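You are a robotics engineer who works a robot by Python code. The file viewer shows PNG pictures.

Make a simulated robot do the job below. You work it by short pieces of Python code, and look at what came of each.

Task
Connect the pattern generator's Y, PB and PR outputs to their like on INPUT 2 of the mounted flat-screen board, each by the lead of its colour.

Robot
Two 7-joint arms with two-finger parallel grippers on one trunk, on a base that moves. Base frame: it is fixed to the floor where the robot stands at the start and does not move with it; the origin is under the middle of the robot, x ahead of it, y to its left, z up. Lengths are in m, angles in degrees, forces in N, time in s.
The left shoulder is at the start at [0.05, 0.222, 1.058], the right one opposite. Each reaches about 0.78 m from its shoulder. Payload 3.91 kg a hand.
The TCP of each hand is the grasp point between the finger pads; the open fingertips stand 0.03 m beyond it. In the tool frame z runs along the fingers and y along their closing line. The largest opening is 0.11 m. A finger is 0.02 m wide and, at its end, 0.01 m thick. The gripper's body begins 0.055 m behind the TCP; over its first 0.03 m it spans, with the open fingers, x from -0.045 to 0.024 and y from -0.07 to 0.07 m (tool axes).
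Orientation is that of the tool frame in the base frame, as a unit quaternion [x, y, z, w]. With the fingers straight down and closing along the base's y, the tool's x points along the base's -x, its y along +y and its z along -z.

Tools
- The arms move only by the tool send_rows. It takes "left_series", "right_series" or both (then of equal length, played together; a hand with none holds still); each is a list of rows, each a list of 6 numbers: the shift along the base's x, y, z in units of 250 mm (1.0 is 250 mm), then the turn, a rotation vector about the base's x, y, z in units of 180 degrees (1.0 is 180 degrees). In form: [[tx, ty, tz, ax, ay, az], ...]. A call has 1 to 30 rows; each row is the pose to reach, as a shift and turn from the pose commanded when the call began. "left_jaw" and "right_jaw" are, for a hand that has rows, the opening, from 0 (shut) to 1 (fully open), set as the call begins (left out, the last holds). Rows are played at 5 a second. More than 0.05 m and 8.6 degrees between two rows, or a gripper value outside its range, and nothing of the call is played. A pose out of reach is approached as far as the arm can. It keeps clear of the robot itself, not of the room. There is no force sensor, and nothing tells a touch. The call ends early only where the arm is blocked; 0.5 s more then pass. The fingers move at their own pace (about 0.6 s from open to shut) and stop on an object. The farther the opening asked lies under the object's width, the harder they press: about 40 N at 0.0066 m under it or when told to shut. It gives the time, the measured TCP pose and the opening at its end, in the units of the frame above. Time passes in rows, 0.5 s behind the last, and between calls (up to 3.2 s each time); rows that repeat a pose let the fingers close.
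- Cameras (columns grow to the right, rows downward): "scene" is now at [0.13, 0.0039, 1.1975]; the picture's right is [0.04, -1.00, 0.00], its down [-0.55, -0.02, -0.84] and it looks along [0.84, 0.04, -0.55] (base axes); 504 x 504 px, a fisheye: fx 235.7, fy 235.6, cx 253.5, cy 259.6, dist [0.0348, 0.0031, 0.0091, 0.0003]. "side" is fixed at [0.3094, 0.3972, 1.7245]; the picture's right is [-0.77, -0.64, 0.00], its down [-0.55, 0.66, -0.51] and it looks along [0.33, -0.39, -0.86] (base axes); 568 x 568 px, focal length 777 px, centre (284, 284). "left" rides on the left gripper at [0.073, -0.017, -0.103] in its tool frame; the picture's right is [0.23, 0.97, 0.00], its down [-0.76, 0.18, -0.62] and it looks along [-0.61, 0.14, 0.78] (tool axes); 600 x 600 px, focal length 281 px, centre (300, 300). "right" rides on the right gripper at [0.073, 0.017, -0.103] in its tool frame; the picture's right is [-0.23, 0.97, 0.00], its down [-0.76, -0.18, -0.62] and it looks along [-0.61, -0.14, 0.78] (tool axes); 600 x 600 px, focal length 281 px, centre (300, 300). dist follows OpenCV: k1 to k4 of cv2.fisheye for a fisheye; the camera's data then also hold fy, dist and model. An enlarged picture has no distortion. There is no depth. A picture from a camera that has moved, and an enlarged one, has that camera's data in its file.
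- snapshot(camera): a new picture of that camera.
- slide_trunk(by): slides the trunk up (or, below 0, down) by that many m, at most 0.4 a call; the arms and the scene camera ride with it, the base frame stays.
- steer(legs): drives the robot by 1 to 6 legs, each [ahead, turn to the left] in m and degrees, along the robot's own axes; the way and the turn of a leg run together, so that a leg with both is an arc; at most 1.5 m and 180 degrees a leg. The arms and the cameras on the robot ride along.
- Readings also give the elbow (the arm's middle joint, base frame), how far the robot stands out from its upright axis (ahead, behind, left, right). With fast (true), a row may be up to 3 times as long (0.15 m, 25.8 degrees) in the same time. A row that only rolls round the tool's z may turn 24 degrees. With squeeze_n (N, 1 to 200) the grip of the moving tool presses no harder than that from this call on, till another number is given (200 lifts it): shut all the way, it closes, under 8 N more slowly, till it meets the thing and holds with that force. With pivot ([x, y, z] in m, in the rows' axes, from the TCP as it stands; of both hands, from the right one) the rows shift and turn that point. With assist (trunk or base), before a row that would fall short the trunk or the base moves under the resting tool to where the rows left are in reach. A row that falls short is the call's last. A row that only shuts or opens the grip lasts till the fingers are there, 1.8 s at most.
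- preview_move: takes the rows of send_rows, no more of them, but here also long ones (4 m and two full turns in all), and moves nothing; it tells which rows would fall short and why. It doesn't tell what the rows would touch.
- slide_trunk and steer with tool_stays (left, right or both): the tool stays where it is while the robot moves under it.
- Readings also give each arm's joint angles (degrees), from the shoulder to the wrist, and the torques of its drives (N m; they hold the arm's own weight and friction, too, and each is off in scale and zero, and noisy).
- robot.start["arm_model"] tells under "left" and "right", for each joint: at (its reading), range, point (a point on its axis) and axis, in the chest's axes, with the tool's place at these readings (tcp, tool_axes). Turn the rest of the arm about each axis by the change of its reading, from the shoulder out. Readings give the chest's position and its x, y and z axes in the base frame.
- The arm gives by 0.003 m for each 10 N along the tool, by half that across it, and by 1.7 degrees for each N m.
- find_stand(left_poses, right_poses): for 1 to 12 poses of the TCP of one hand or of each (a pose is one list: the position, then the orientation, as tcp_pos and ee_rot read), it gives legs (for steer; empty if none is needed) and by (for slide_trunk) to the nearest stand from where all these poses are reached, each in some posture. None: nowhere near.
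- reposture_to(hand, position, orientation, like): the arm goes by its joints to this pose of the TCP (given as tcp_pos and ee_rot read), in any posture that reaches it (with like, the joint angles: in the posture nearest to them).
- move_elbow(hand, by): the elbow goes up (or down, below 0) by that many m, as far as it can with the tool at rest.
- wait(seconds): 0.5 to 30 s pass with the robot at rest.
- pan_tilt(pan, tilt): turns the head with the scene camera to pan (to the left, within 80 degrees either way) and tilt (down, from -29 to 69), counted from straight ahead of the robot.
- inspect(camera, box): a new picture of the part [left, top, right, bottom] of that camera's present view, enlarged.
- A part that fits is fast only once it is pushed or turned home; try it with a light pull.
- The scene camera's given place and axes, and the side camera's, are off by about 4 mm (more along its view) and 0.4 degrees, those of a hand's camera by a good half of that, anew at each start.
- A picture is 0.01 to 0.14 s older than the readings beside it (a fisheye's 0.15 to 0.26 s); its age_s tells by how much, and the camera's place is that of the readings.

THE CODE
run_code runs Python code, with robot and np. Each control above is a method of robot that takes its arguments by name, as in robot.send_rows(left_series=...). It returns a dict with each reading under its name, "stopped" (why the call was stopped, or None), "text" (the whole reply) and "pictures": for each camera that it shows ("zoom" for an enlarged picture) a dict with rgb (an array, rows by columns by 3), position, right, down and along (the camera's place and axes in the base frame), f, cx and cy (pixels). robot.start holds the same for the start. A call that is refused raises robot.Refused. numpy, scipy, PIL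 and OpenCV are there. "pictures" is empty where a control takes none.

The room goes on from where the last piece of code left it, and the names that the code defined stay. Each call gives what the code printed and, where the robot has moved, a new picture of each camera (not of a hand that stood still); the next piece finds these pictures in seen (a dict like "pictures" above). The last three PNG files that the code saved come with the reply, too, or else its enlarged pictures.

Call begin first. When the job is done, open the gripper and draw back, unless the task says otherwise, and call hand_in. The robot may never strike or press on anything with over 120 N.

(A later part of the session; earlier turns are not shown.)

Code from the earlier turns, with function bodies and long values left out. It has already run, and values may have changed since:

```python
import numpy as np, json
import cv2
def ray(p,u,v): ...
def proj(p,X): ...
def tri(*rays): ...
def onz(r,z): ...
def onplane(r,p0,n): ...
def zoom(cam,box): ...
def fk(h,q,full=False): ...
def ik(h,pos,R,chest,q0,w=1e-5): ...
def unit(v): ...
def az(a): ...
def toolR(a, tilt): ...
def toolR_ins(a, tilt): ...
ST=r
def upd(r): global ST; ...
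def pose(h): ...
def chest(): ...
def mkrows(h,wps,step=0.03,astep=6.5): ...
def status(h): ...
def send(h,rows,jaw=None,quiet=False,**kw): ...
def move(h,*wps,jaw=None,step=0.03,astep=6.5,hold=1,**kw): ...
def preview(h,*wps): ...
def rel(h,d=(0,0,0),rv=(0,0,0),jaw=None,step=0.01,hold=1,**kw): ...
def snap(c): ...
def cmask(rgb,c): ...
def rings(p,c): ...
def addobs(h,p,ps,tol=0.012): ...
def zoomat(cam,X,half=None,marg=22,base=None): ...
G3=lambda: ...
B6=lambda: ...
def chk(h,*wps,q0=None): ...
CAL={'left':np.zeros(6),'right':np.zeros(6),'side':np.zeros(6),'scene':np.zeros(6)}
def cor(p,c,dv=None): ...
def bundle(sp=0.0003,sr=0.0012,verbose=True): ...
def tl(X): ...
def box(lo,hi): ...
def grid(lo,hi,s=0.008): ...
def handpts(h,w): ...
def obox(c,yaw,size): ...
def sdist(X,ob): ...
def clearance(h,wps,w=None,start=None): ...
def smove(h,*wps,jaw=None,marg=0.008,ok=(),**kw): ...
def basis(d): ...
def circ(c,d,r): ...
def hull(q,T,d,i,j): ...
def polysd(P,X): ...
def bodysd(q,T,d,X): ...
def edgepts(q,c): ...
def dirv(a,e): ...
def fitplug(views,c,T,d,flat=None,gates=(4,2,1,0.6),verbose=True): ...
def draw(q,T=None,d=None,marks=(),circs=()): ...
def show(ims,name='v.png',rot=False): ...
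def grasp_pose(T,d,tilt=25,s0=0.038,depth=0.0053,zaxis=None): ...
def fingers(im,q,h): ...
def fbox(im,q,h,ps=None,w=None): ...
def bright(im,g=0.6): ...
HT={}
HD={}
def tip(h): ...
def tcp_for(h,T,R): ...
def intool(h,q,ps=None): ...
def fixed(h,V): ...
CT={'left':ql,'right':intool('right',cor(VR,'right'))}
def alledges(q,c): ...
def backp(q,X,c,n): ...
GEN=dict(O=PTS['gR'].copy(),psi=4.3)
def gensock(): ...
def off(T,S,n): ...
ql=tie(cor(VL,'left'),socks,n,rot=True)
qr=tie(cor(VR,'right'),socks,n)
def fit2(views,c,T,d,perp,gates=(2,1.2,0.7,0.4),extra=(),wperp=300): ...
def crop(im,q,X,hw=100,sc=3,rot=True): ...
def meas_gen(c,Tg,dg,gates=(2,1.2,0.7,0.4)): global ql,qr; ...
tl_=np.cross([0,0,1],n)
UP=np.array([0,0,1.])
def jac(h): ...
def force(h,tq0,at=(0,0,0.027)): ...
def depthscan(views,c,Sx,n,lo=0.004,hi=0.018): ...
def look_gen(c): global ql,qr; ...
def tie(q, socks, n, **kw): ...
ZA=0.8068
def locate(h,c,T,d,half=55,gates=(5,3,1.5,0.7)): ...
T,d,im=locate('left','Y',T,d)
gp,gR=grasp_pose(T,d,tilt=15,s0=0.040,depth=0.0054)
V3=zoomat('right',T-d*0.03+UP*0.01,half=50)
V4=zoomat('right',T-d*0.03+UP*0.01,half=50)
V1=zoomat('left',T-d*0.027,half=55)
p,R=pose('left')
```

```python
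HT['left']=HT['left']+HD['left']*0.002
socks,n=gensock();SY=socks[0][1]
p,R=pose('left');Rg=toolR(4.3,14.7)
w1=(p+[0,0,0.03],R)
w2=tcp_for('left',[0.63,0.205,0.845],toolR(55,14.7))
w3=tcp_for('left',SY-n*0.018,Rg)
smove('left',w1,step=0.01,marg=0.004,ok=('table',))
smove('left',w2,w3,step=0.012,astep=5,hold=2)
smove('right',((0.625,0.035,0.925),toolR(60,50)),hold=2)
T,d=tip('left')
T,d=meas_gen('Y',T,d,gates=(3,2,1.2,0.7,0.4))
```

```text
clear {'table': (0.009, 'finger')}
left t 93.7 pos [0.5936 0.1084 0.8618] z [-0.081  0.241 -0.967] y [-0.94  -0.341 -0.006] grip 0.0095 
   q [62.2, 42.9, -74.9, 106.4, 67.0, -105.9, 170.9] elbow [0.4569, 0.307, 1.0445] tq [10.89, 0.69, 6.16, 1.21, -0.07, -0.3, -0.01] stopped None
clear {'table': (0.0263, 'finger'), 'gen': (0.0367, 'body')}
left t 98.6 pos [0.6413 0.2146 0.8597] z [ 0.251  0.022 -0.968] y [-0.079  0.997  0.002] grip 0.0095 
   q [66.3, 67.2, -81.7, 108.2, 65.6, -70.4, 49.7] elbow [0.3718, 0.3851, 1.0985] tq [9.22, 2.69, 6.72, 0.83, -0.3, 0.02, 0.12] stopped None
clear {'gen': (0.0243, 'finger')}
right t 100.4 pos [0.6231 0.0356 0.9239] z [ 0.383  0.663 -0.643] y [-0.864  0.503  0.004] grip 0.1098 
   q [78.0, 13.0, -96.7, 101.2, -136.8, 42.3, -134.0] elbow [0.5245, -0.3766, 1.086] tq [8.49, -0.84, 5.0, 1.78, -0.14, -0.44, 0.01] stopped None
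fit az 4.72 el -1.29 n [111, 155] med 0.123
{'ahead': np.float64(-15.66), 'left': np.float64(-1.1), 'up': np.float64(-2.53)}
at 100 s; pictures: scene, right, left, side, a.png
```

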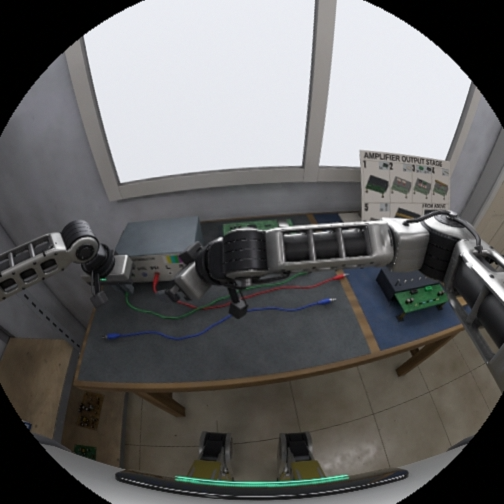

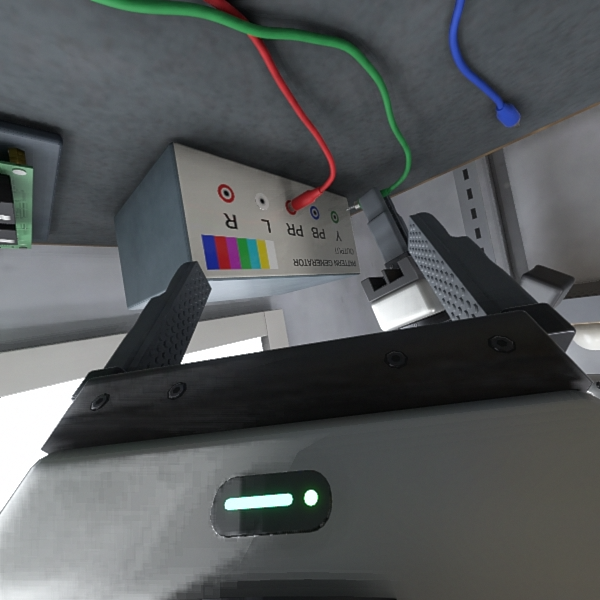

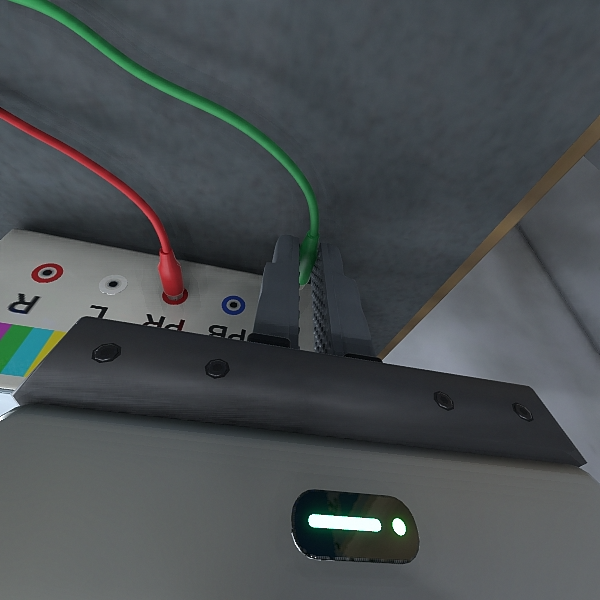

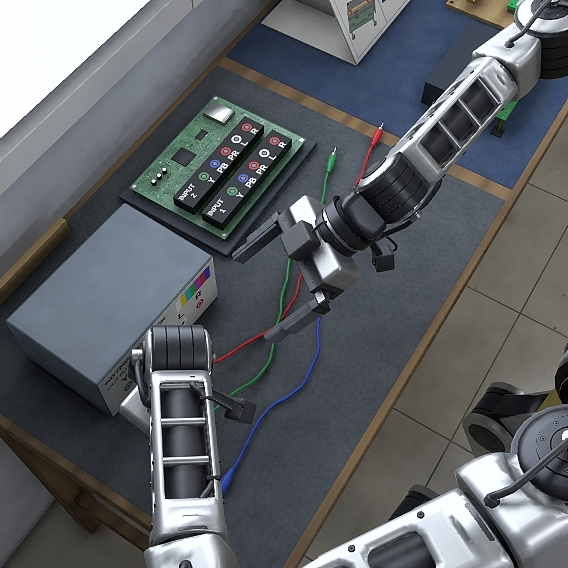

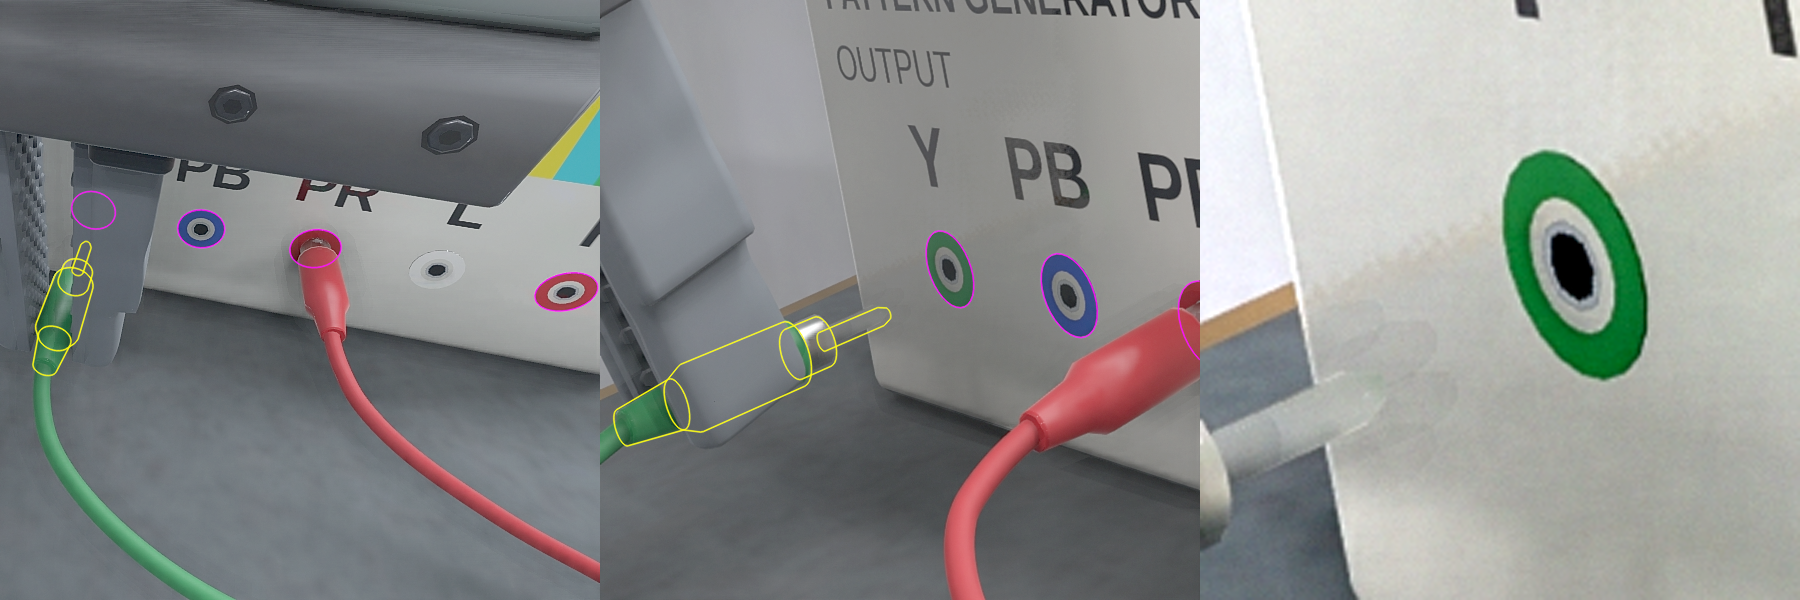

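```python
dl=SY-n*0.004-T
rel('left',dl,step=0.005,hold=2)
T,d=meas_gen('Y',T+dl,d)
def pinview(q,T,d,Sx,hw=75):
    c=T-d*0.007
    im=q['rgb'];u=np.clip(proj(q,c).astype(int),hw,im.shape[0]-hw);cr=im[u[1]-hw:u[1]+hw,u[0]-hw:u[0]+hw].astype(float)
    lo,hi=np.percentile(cr,1),np.percentile(cr,99);cr=(np.clip((cr-lo)/(hi-lo),0,1)**0.9*255).astype(np.uint8);sc=300//hw
    r=dict(q);r['rgb']=cv2.resize(cr,None,fx=sc,fy=sc,interpolation=cv2.INTER_CUBIC);r['f']=q['f']*sc;r['cx']=(q['cx']-u[0]+hw)*sc;r['cy']=(q['cy']-u[1]+hw)*sc
    return r
r_=pinview(qr,T,d,SY)
show([r_['rgb'][::-1,::-1],draw(r_,T,d,[SY])[::-1,::-1],crop(draw(ql,T,d),ql,T-d*0.028,hw=100)],'b.png')
```

```text
left t 101.6 pos [0.6539 0.2158 0.8611] z [ 0.253  0.022 -0.967] y [-0.081  0.997  0.002] grip 0.0095 
   q [66.8, 65.7, -81.2, 105.4, 66.4, -70.7, 48.1] elbow [0.3777, 0.3821, 1.0966] tq [9.61, 1.81, 6.72, 0.49, -0.13, 0.01, 0.05] stopped None
fit az 4.56 el -1.4 n [106, 123] med 0.105
{'ahead': np.float64(-3.45), 'left': np.float64(-0.22), 'up': np.float64(-0.5)}
at 102 s; pictures: scene, left, side, a.png, b.png
```

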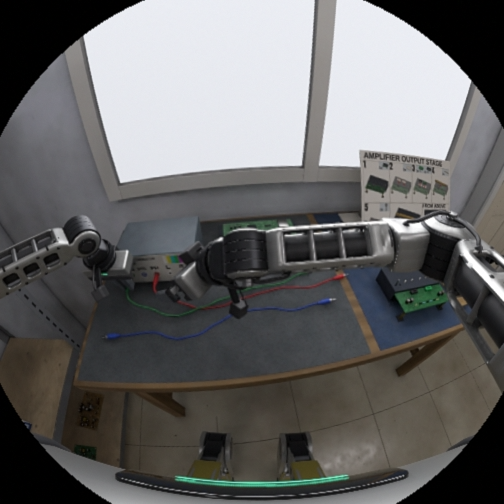

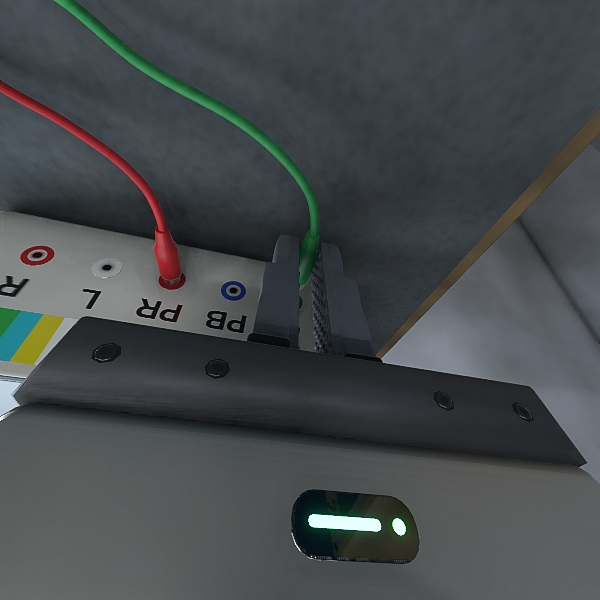

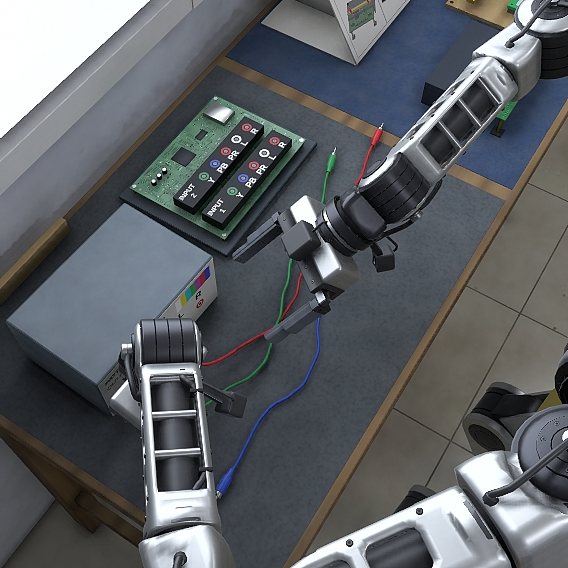

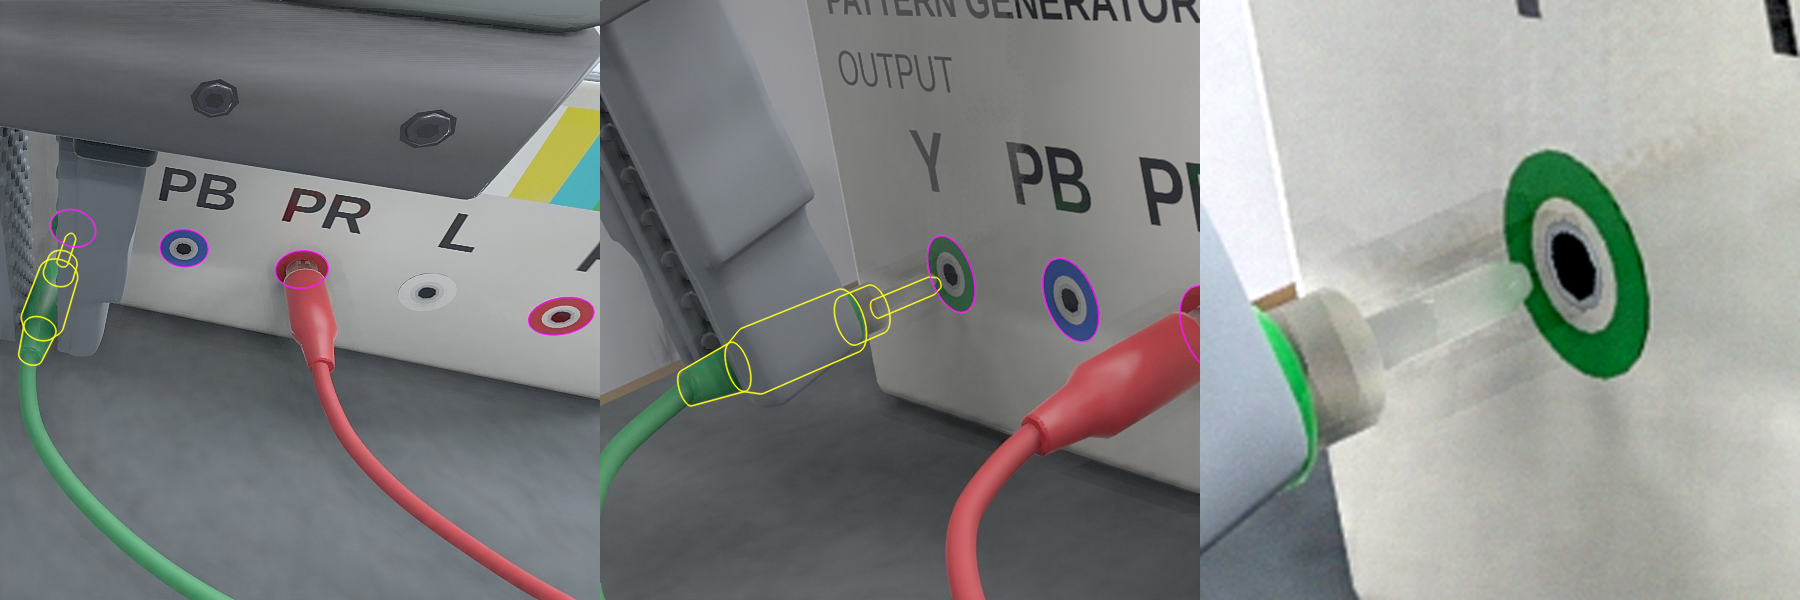

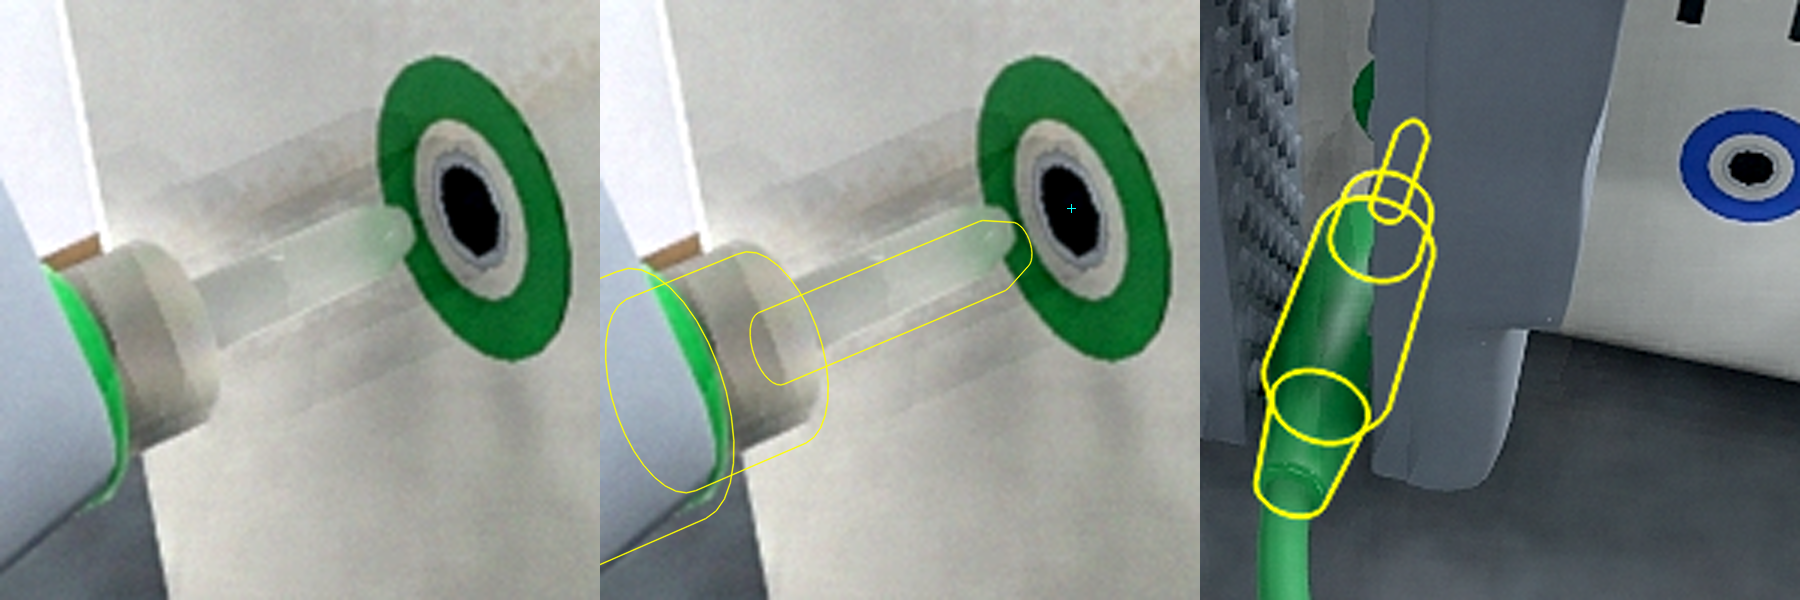

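```python
def feed(h,c0,n,dist,step=0.0012):
    k=int(np.ceil(dist/step))
    rows=[list(c0/0.25)+[0,0,0]]+[list((c0+n*dist*i/k)/0.25)+[0,0,0] for i in range(1,k+1)];rows+=[rows[-1]]*2
    return send(h,[[float(x) for x in r] for r in rows])
TQ0=np.array(ST['left_joint torques'])
c0=tl_*0.0002-UP*0.0002
feed('left',c0,n,0.0068)
T,d=meas_gen('Y',T+c0+n*0.0065+UP*0.0008,n);print(force('left',TQ0))
```

```text
left t 103.5 pos [0.6594 0.2161 0.8609] z [ 0.249  0.024 -0.968] y [-0.079  0.997  0.004] grip 0.0095 
   q [69.6, 64.9, -84.0, 103.8, 67.5, -70.0, 47.5] elbow [0.385, 0.3783, 1.1018] tq [9.83, 1.96, 7.79, 1.08, -0.47, 0.59, 0.0] stopped None
fit az 4.74 el -1.57 n [86, 128] med 0.1
{'ahead': np.float64(2.69), 'left': np.float64(0.06), 'up': np.float64(-0.9)}
[ 2.7 -0.8  0.3]
at 104 s; pictures: scene, left, side, a.png
```

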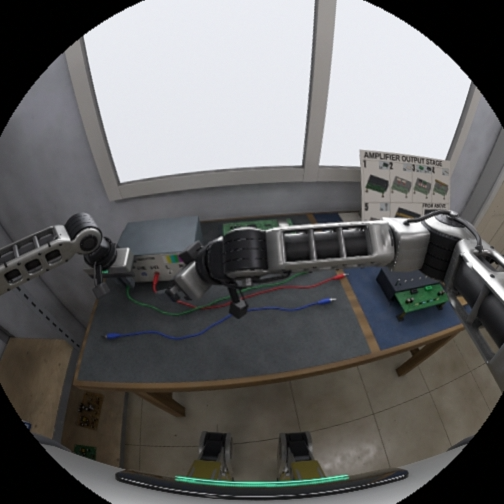

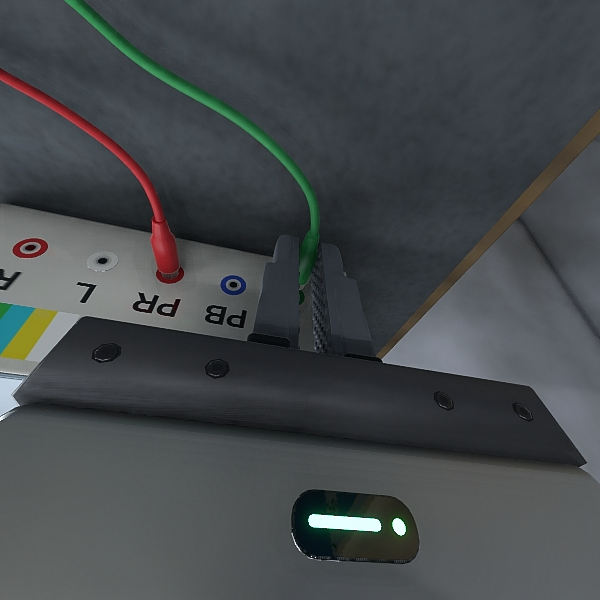

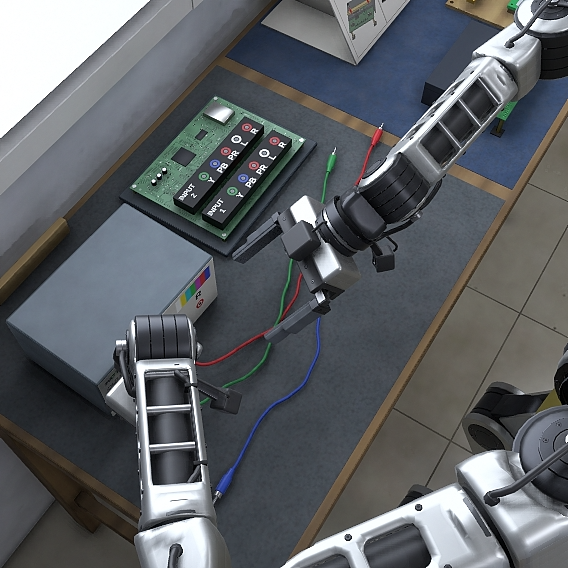

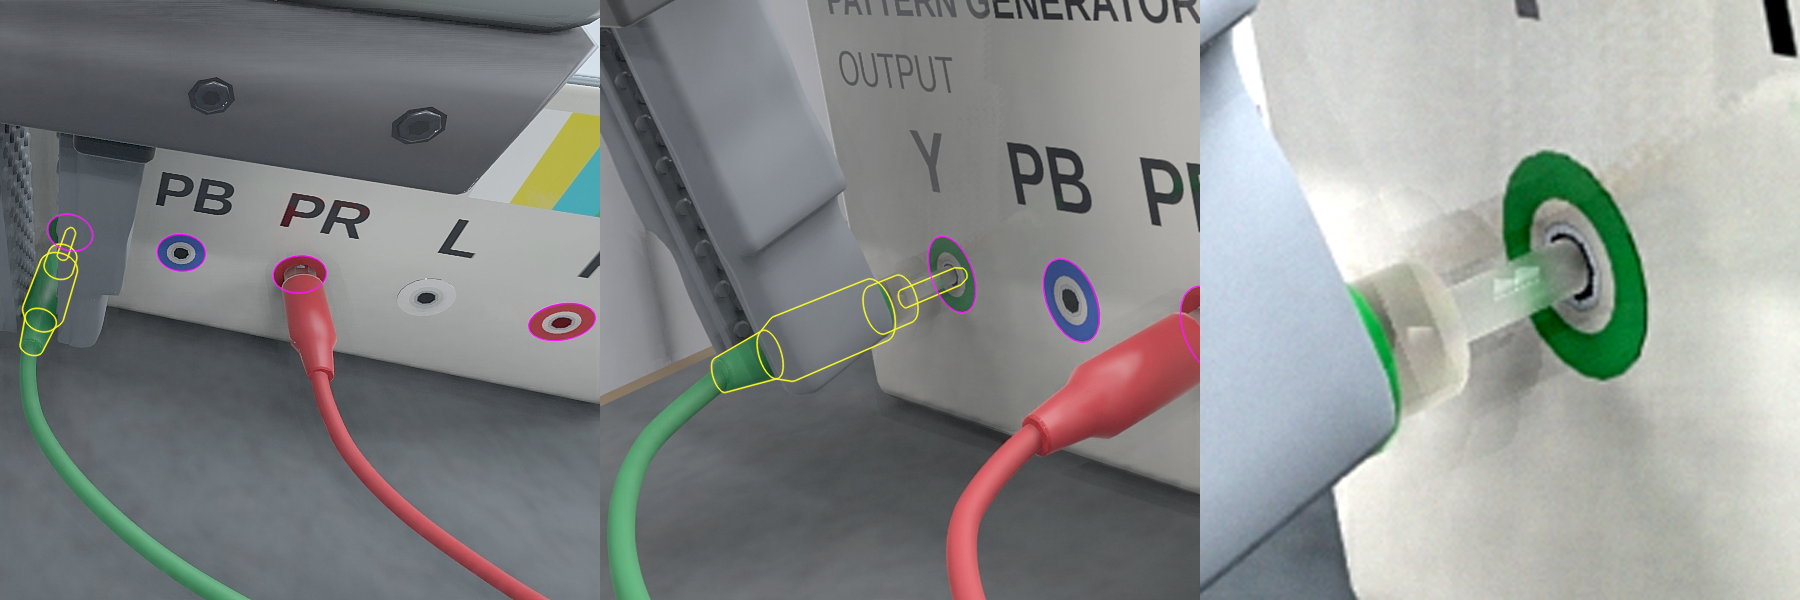

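```python
rel('left',n*0.012+UP*0.0006,step=0.0015,hold=2)
T,d=look_gen('Y');F=force('left',TQ0)
if (T-SY)@n>0.007 and F@n<15:
    rel('left',n*0.007+UP*0.0005,step=0.0012,hold=2)
    T,d=look_gen('Y')
```

```text
left t 105.8 pos [0.6681 0.2173 0.8613] z [ 0.241  0.025 -0.97 ] y [-0.075  0.997  0.007] grip 0.0095 
   q [69.8, 63.4, -83.7, 101.1, 68.4, -70.6, 45.9] elbow [0.391, 0.3756, 1.0939] tq [13.71, 1.13, 9.73, -1.11, -1.71, 1.91, 0.03] stopped None
fit az 4.29 el -1.92 n [88, 121] med 0.08
{'ahead': np.float64(10.21), 'left': np.float64(0.04), 'up': np.float64(-0.89)} force [11.9  0.1  0.3]
left t 107.5 pos [0.6722 0.2176 0.8613] z [ 0.238  0.025 -0.971] y [-0.075  0.997  0.007] grip 0.0095 
   q [69.9, 62.6, -83.5, 99.8, 68.9, -70.7, 45.0] elbow [0.3959, 0.3703, 1.0986] tq [15.13, 1.0, 10.99, -1.95, -2.23, 2.43, 0.02] stopped None
fit az 4.31 el -1.63 n [82, 109] med 0.072
{'ahead': np.float64(14.17), 'left': np.float64(0.12), 'up': np.float64(-0.54)} force [15.4  0.6  1.2]
at 108 s; pictures: scene, left, side, a.png
```

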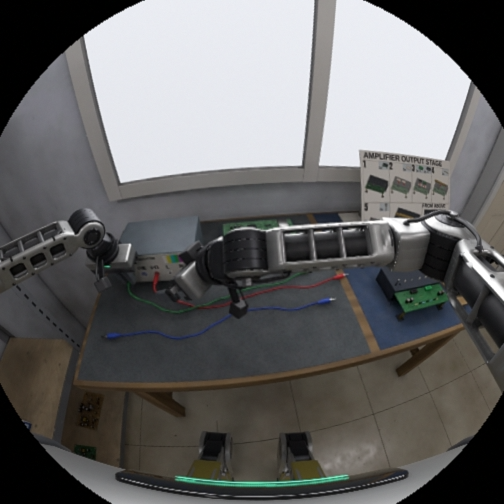

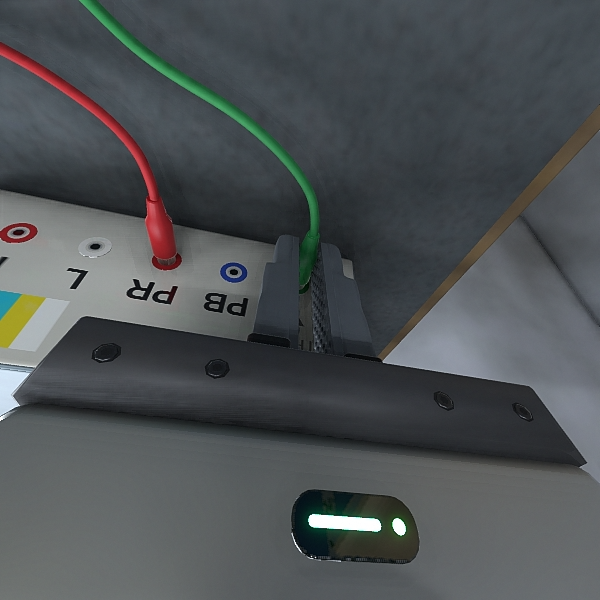

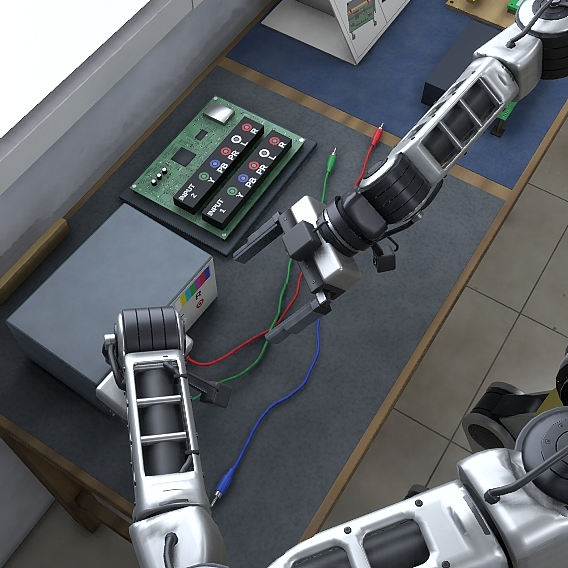

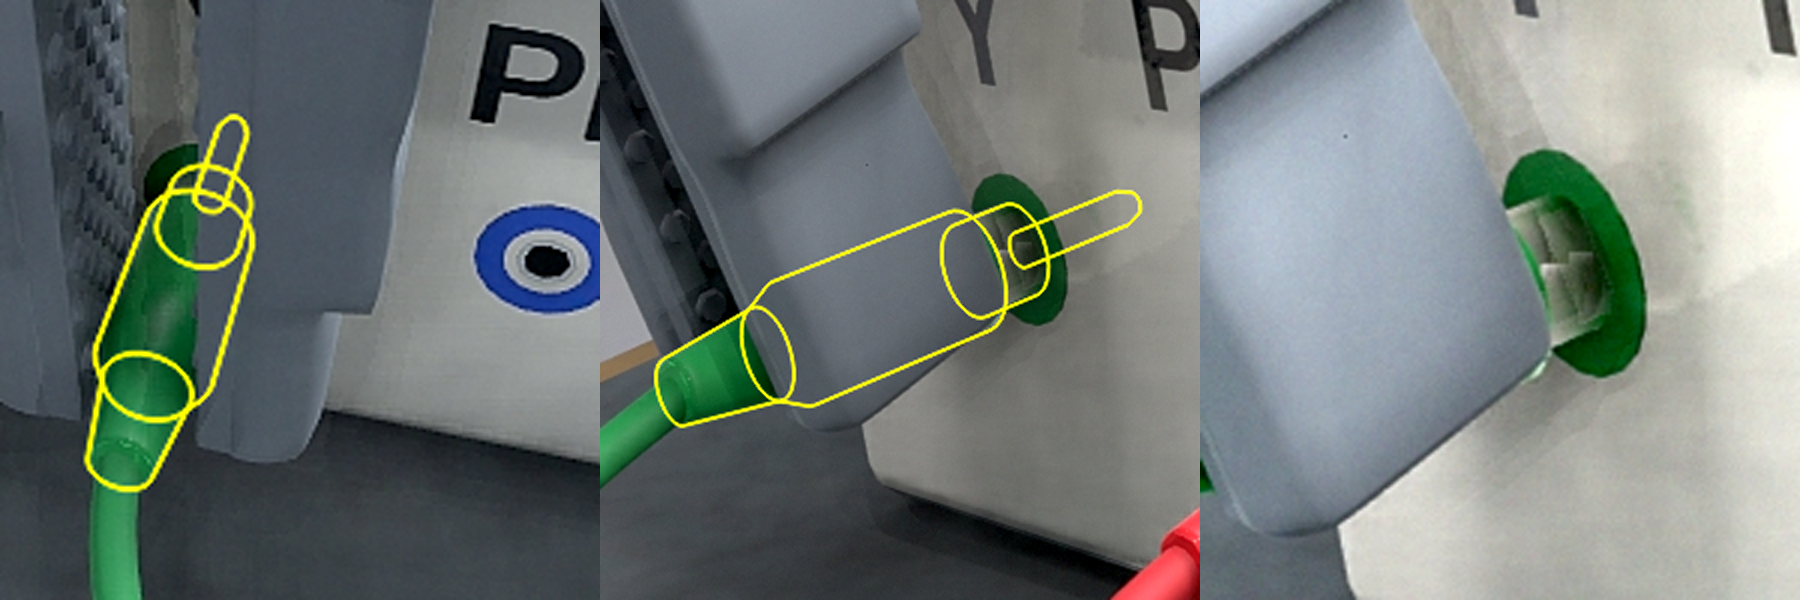

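```python
rel('left',n*0.0015,step=0.001,hold=2,quiet=True);print('push',force('left',TQ0),pose('left')[0])
rel('left',-n*0.0115-UP*0.001,step=0.002,hold=2,quiet=True);print('pull',force('left',TQ0),pose('left')[0])
T,d=look_gen('Y')
rel('left',n*0.0105+UP*0.0008,step=0.002,hold=2,quiet=True);print('push',force('left',TQ0),pose('left')[0])
rel('left',-n*0.008-UP*0.0008,step=0.003,hold=1,quiet=True);print('neutral',force('left',TQ0),pose('left')[0])
rel('left',jaw=0.24,hold=3,quiet=True)
rel('left',-n*0.010+UP*0.045,step=0.01,hold=1)
T,d=look_gen('Y')
```

```text
push [16.6 -1.1 -0.3] [0.6726 0.2176 0.8601]
pull [-5.3 -1.8  3.6] [0.6731 0.2179 0.8595]
fit az 4.27 el 0.88 n [90, 112] med 0.073
{'ahead': np.float64(14.01), 'left': np.float64(-0.13), 'up': np.float64(0.29)} force [-5.3 -1.8  3.6]
push [13.6 -1.   0.3] [0.6737 0.2179 0.8607]
neutral [ 0.2 -2.5  1.6] [0.6734 0.2181 0.8596]
left t 115.5 pos [0.6615 0.2173 0.9066] z [ 0.257  0.026 -0.966] y [-0.077  0.997  0.006] grip 0.0265 
   q [72.9, 66.3, -79.9, 106.2, 70.9, -76.2, 46.3] elbow [0.381, 0.3799, 1.1102] tq [9.55, 1.6, 6.85, 0.04, -0.14, 0.03, 0.0] stopped None
fit az 4.48 el 0.54 n [178, 180] med 0.087
{'ahead': np.float64(13.89), 'left': np.float64(-0.09), 'up': np.float64(0.26)} force [ 0.3  0.1 -0.3]
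at 115 s; pictures: scene, left, side, a.png
```

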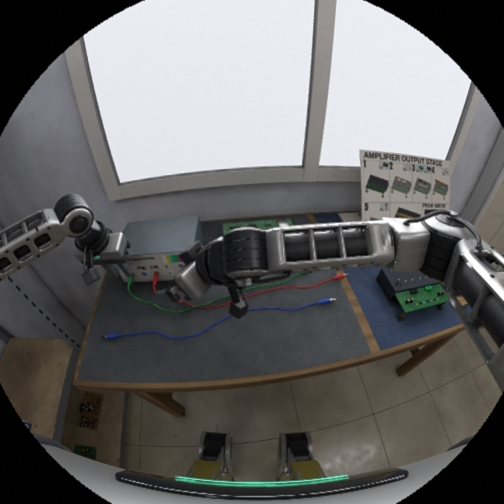

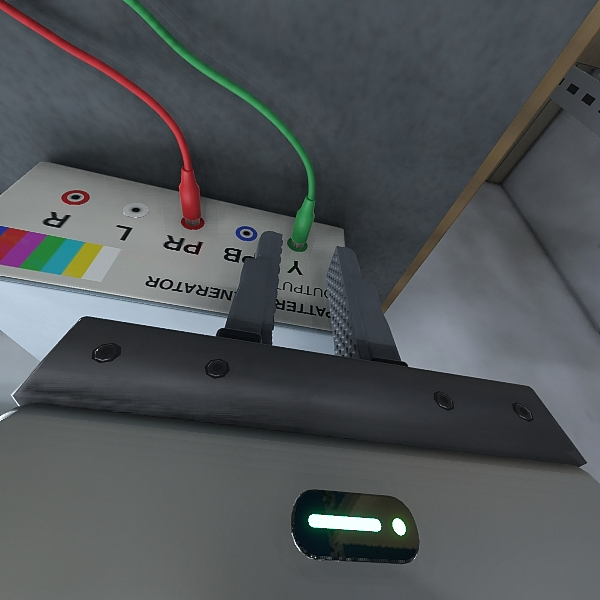

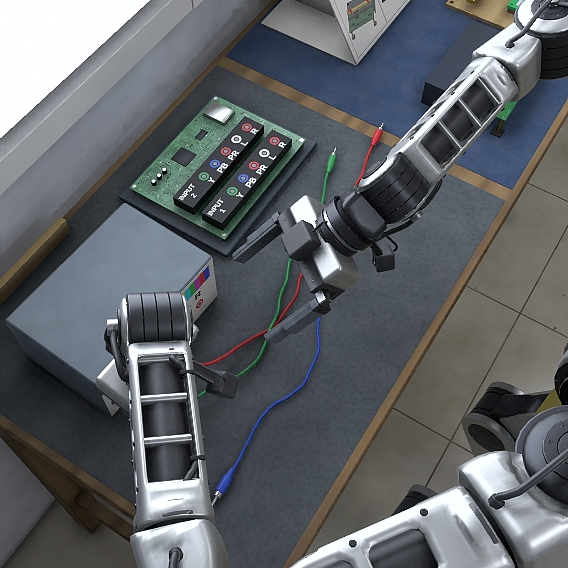

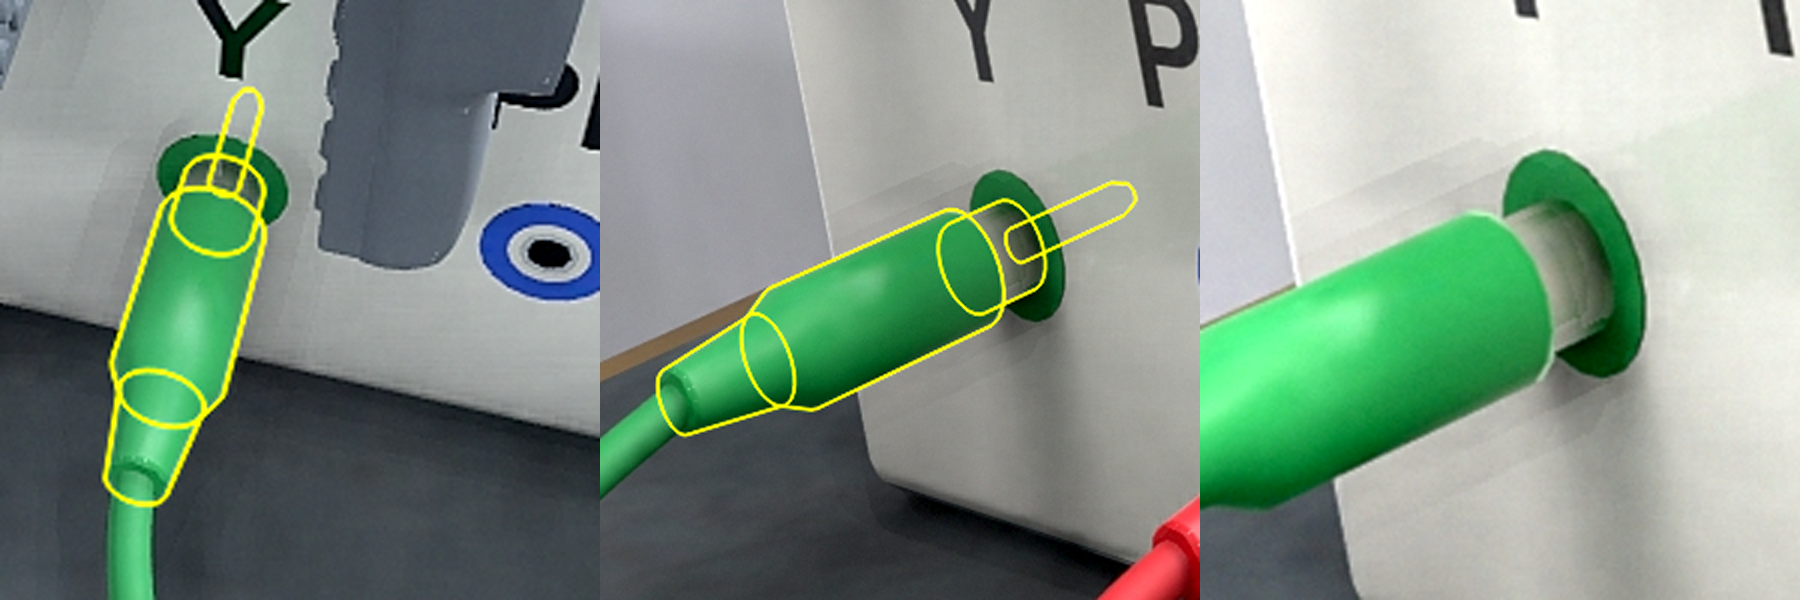

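```python
DONE=[0,2]
smove('right',((0.55,-0.07,0.94),toolR(70,50)))
T,d=np.array([0.527,0.259,ZA]),az(101)
gp,gR=grasp_pose(T,d,tilt=15,s0=0.040,depth=0.0054)
chk('left',(gp+[0,0,0.05],gR),(gp,gR))
preview('left',((0.58,0.22,0.93),toolR(50,15)),(gp+[0,0,0.05],gR),(gp,gR))
smove('left',((0.58,0.22,0.93),toolR(50,15)),(gp+[0,0,0.05],gR),jaw=0.26,hold=2)
T,d,im=locate('left','B',T,d,gates=(7,4,2,1,0.6))
show([im])
```

```text
clear {'gen': (0.0319, 'finger')}
right t 117.1 pos [ 0.5485 -0.0698  0.9398] z [ 0.264  0.722 -0.64 ] y [-0.939  0.343 -0.001] grip 0.1098 
   q [82.5, 37.0, -101.2, 126.8, -132.0, 36.1, -143.4] elbow [0.4829, -0.4897, 1.1092] tq [7.4, 0.09, 3.99, 1.22, 0.06, -0.61, -0.05] stopped None
left [0.534 0.222 0.883] [ 65.  71. -79. 123.  70. -98. 154.] err 0.0 elbow [0.36 0.39 1.1 ] wrist [0.54 0.17 1.07]
left [0.534 0.222 0.833] [ 60.  68. -83. 120.  64. -91. 155.] err 0.0 elbow [0.36 0.39 1.08] wrist [0.54 0.17 1.02]
every row is in reach
clear {'gen': (0.0271, 'finger')}
left t 120.7 pos [0.5321 0.2205 0.8827] z [-0.041  0.25  -0.967] y [-0.981 -0.194 -0.008] grip 0.0286 
   q [66.0, 70.5, -80.6, 123.7, 69.5, -96.6, 155.3] elbow [0.3569, 0.3924, 1.1043] tq [7.23, 2.61, 5.69, 1.44, -0.15, -0.17, 0.01] stopped None
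tip [0.5265 0.256  0.8089] dir [-0.2003  0.9797 -0.0003] az 101.6 n [152] med 0.04
on table plane [0.526  0.2573 0.8068]
at 121 s; pictures: scene, right, left, side, v.png
```

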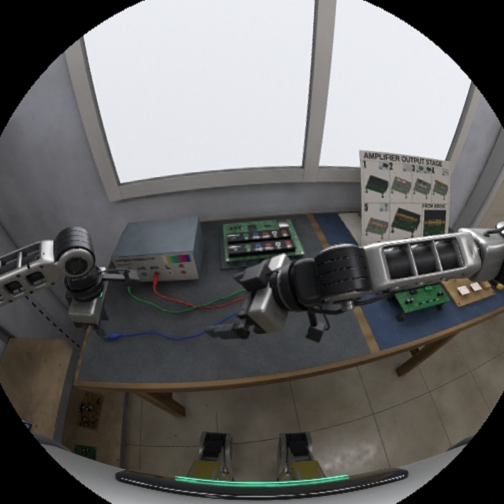

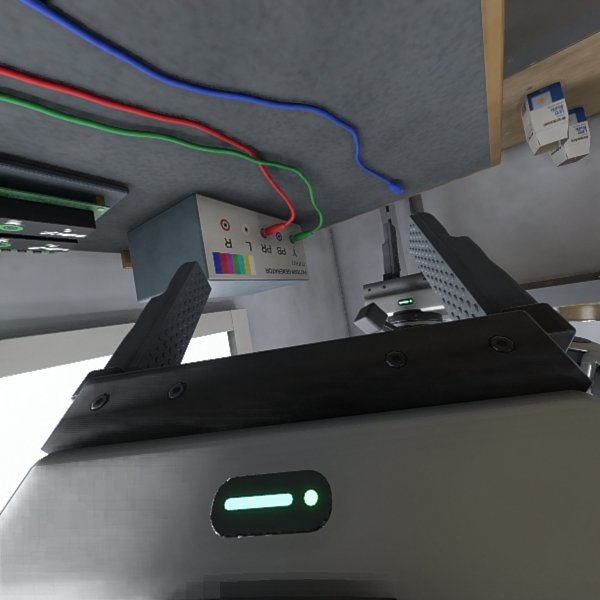

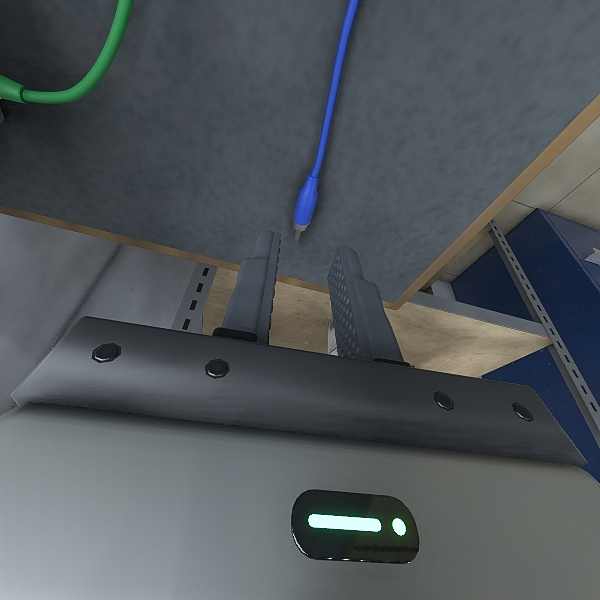

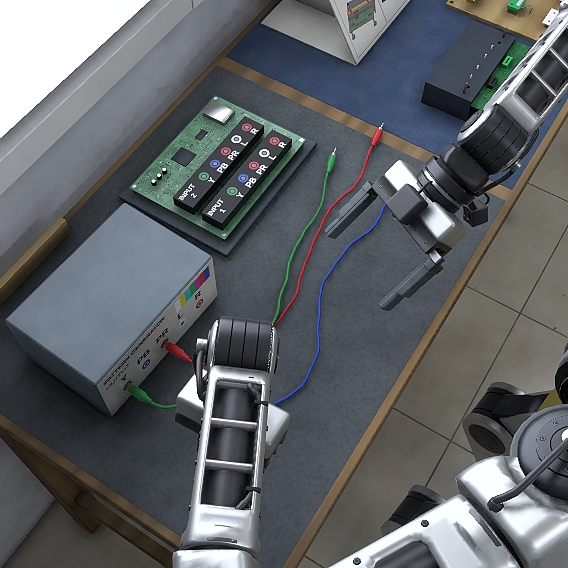

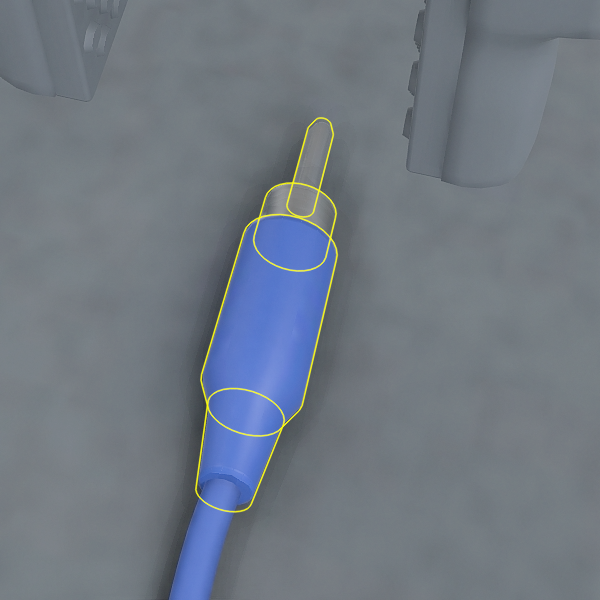

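```python
gp,gR=grasp_pose(T,d,tilt=15,s0=0.039,depth=0.0054)
smove('left',(gp+[0,0,0.008],gR),step=0.012,hold=2,ok=('table',))
T,d,im=locate('left','B',T,d)
gp,gR=grasp_pose(T,d,tilt=15,s0=0.039,depth=0.0054)
p,R=pose('left');print(gp-p)
rel('left',gp-p,step=0.004,hold=2)
p,R=pose('left');print('corner',p+R@[0.01,0,0.03])
V3=zoomat('right',T-d*0.03+UP*0.01,half=50)
rel('left',jaw=0.0,hold=6)
V4=zoomat('right',T-d*0.03+UP*0.01,half=50);V1=zoomat('left',T-d*0.027,half=55)
p,R=pose('left')
HT['left']=R.T@(T-p);HT['left'][1]=0;HD['left']=R.T@d;HD['left'][1]=0;HD['left']=unit(HD['left']);print(HT,HD)
show([bright(V)[::-1,::-1] for V in (V3['rgb'],V4['rgb'],draw(cor(V1,'left'),*tip('left')))],'a.png')
```

```text
clear {'table': (0.0084, 'finger')}
left t 122.1 pos [0.535  0.2198 0.8395] z [-0.05   0.26  -0.964] y [-0.982 -0.19  -0.   ] grip 0.0286 
   q [61.3, 67.8, -83.2, 119.6, 64.2, -92.1, 155.5] elbow [0.3631, 0.3869, 1.0879] tq [7.19, 3.32, 5.75, 1.41, -0.17, -0.17, 0.16] stopped None
tip [0.5266 0.2577 0.8072] dir [-0.1991  0.98   -0.0005] az 101.5 n [156] med 0.051
on table plane [0.5265 0.2581 0.8068]
[-0.0011  0.002  -0.0065]
left t 122.9 pos [0.5346 0.2238 0.8345] z [-0.05   0.26  -0.964] y [-0.982 -0.19  -0.   ] grip 0.0286 
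   q [60.6, 68.1, -83.5, 119.1, 63.5, -91.1, 155.1] elbow [0.3619, 0.3862, 1.0879] tq [7.81, 2.87, 5.57, 1.37, -0.1, -0.3, 0.05] stopped None
corner [0.5349 0.2221 0.8029]
left t 124.7 pos [0.5346 0.2238 0.8346] z [-0.053  0.258 -0.965] y [-0.98 -0.2   0.  ] grip 0.01 
   q [60.5, 68.1, -83.4, 119.0, 63.6, -91.2, 155.5] elbow [0.3604, 0.3872, 1.0868] tq [7.28, 2.95, 5.64, 1.32, -0.04, -0.16, 0.06] stopped None
{'left': array([-0.0267,  0.    ,  0.0361])} {'left': array([-0.9647,  0.    ,  0.2634])}
at 125 s; pictures: scene, left, side, a.png
```

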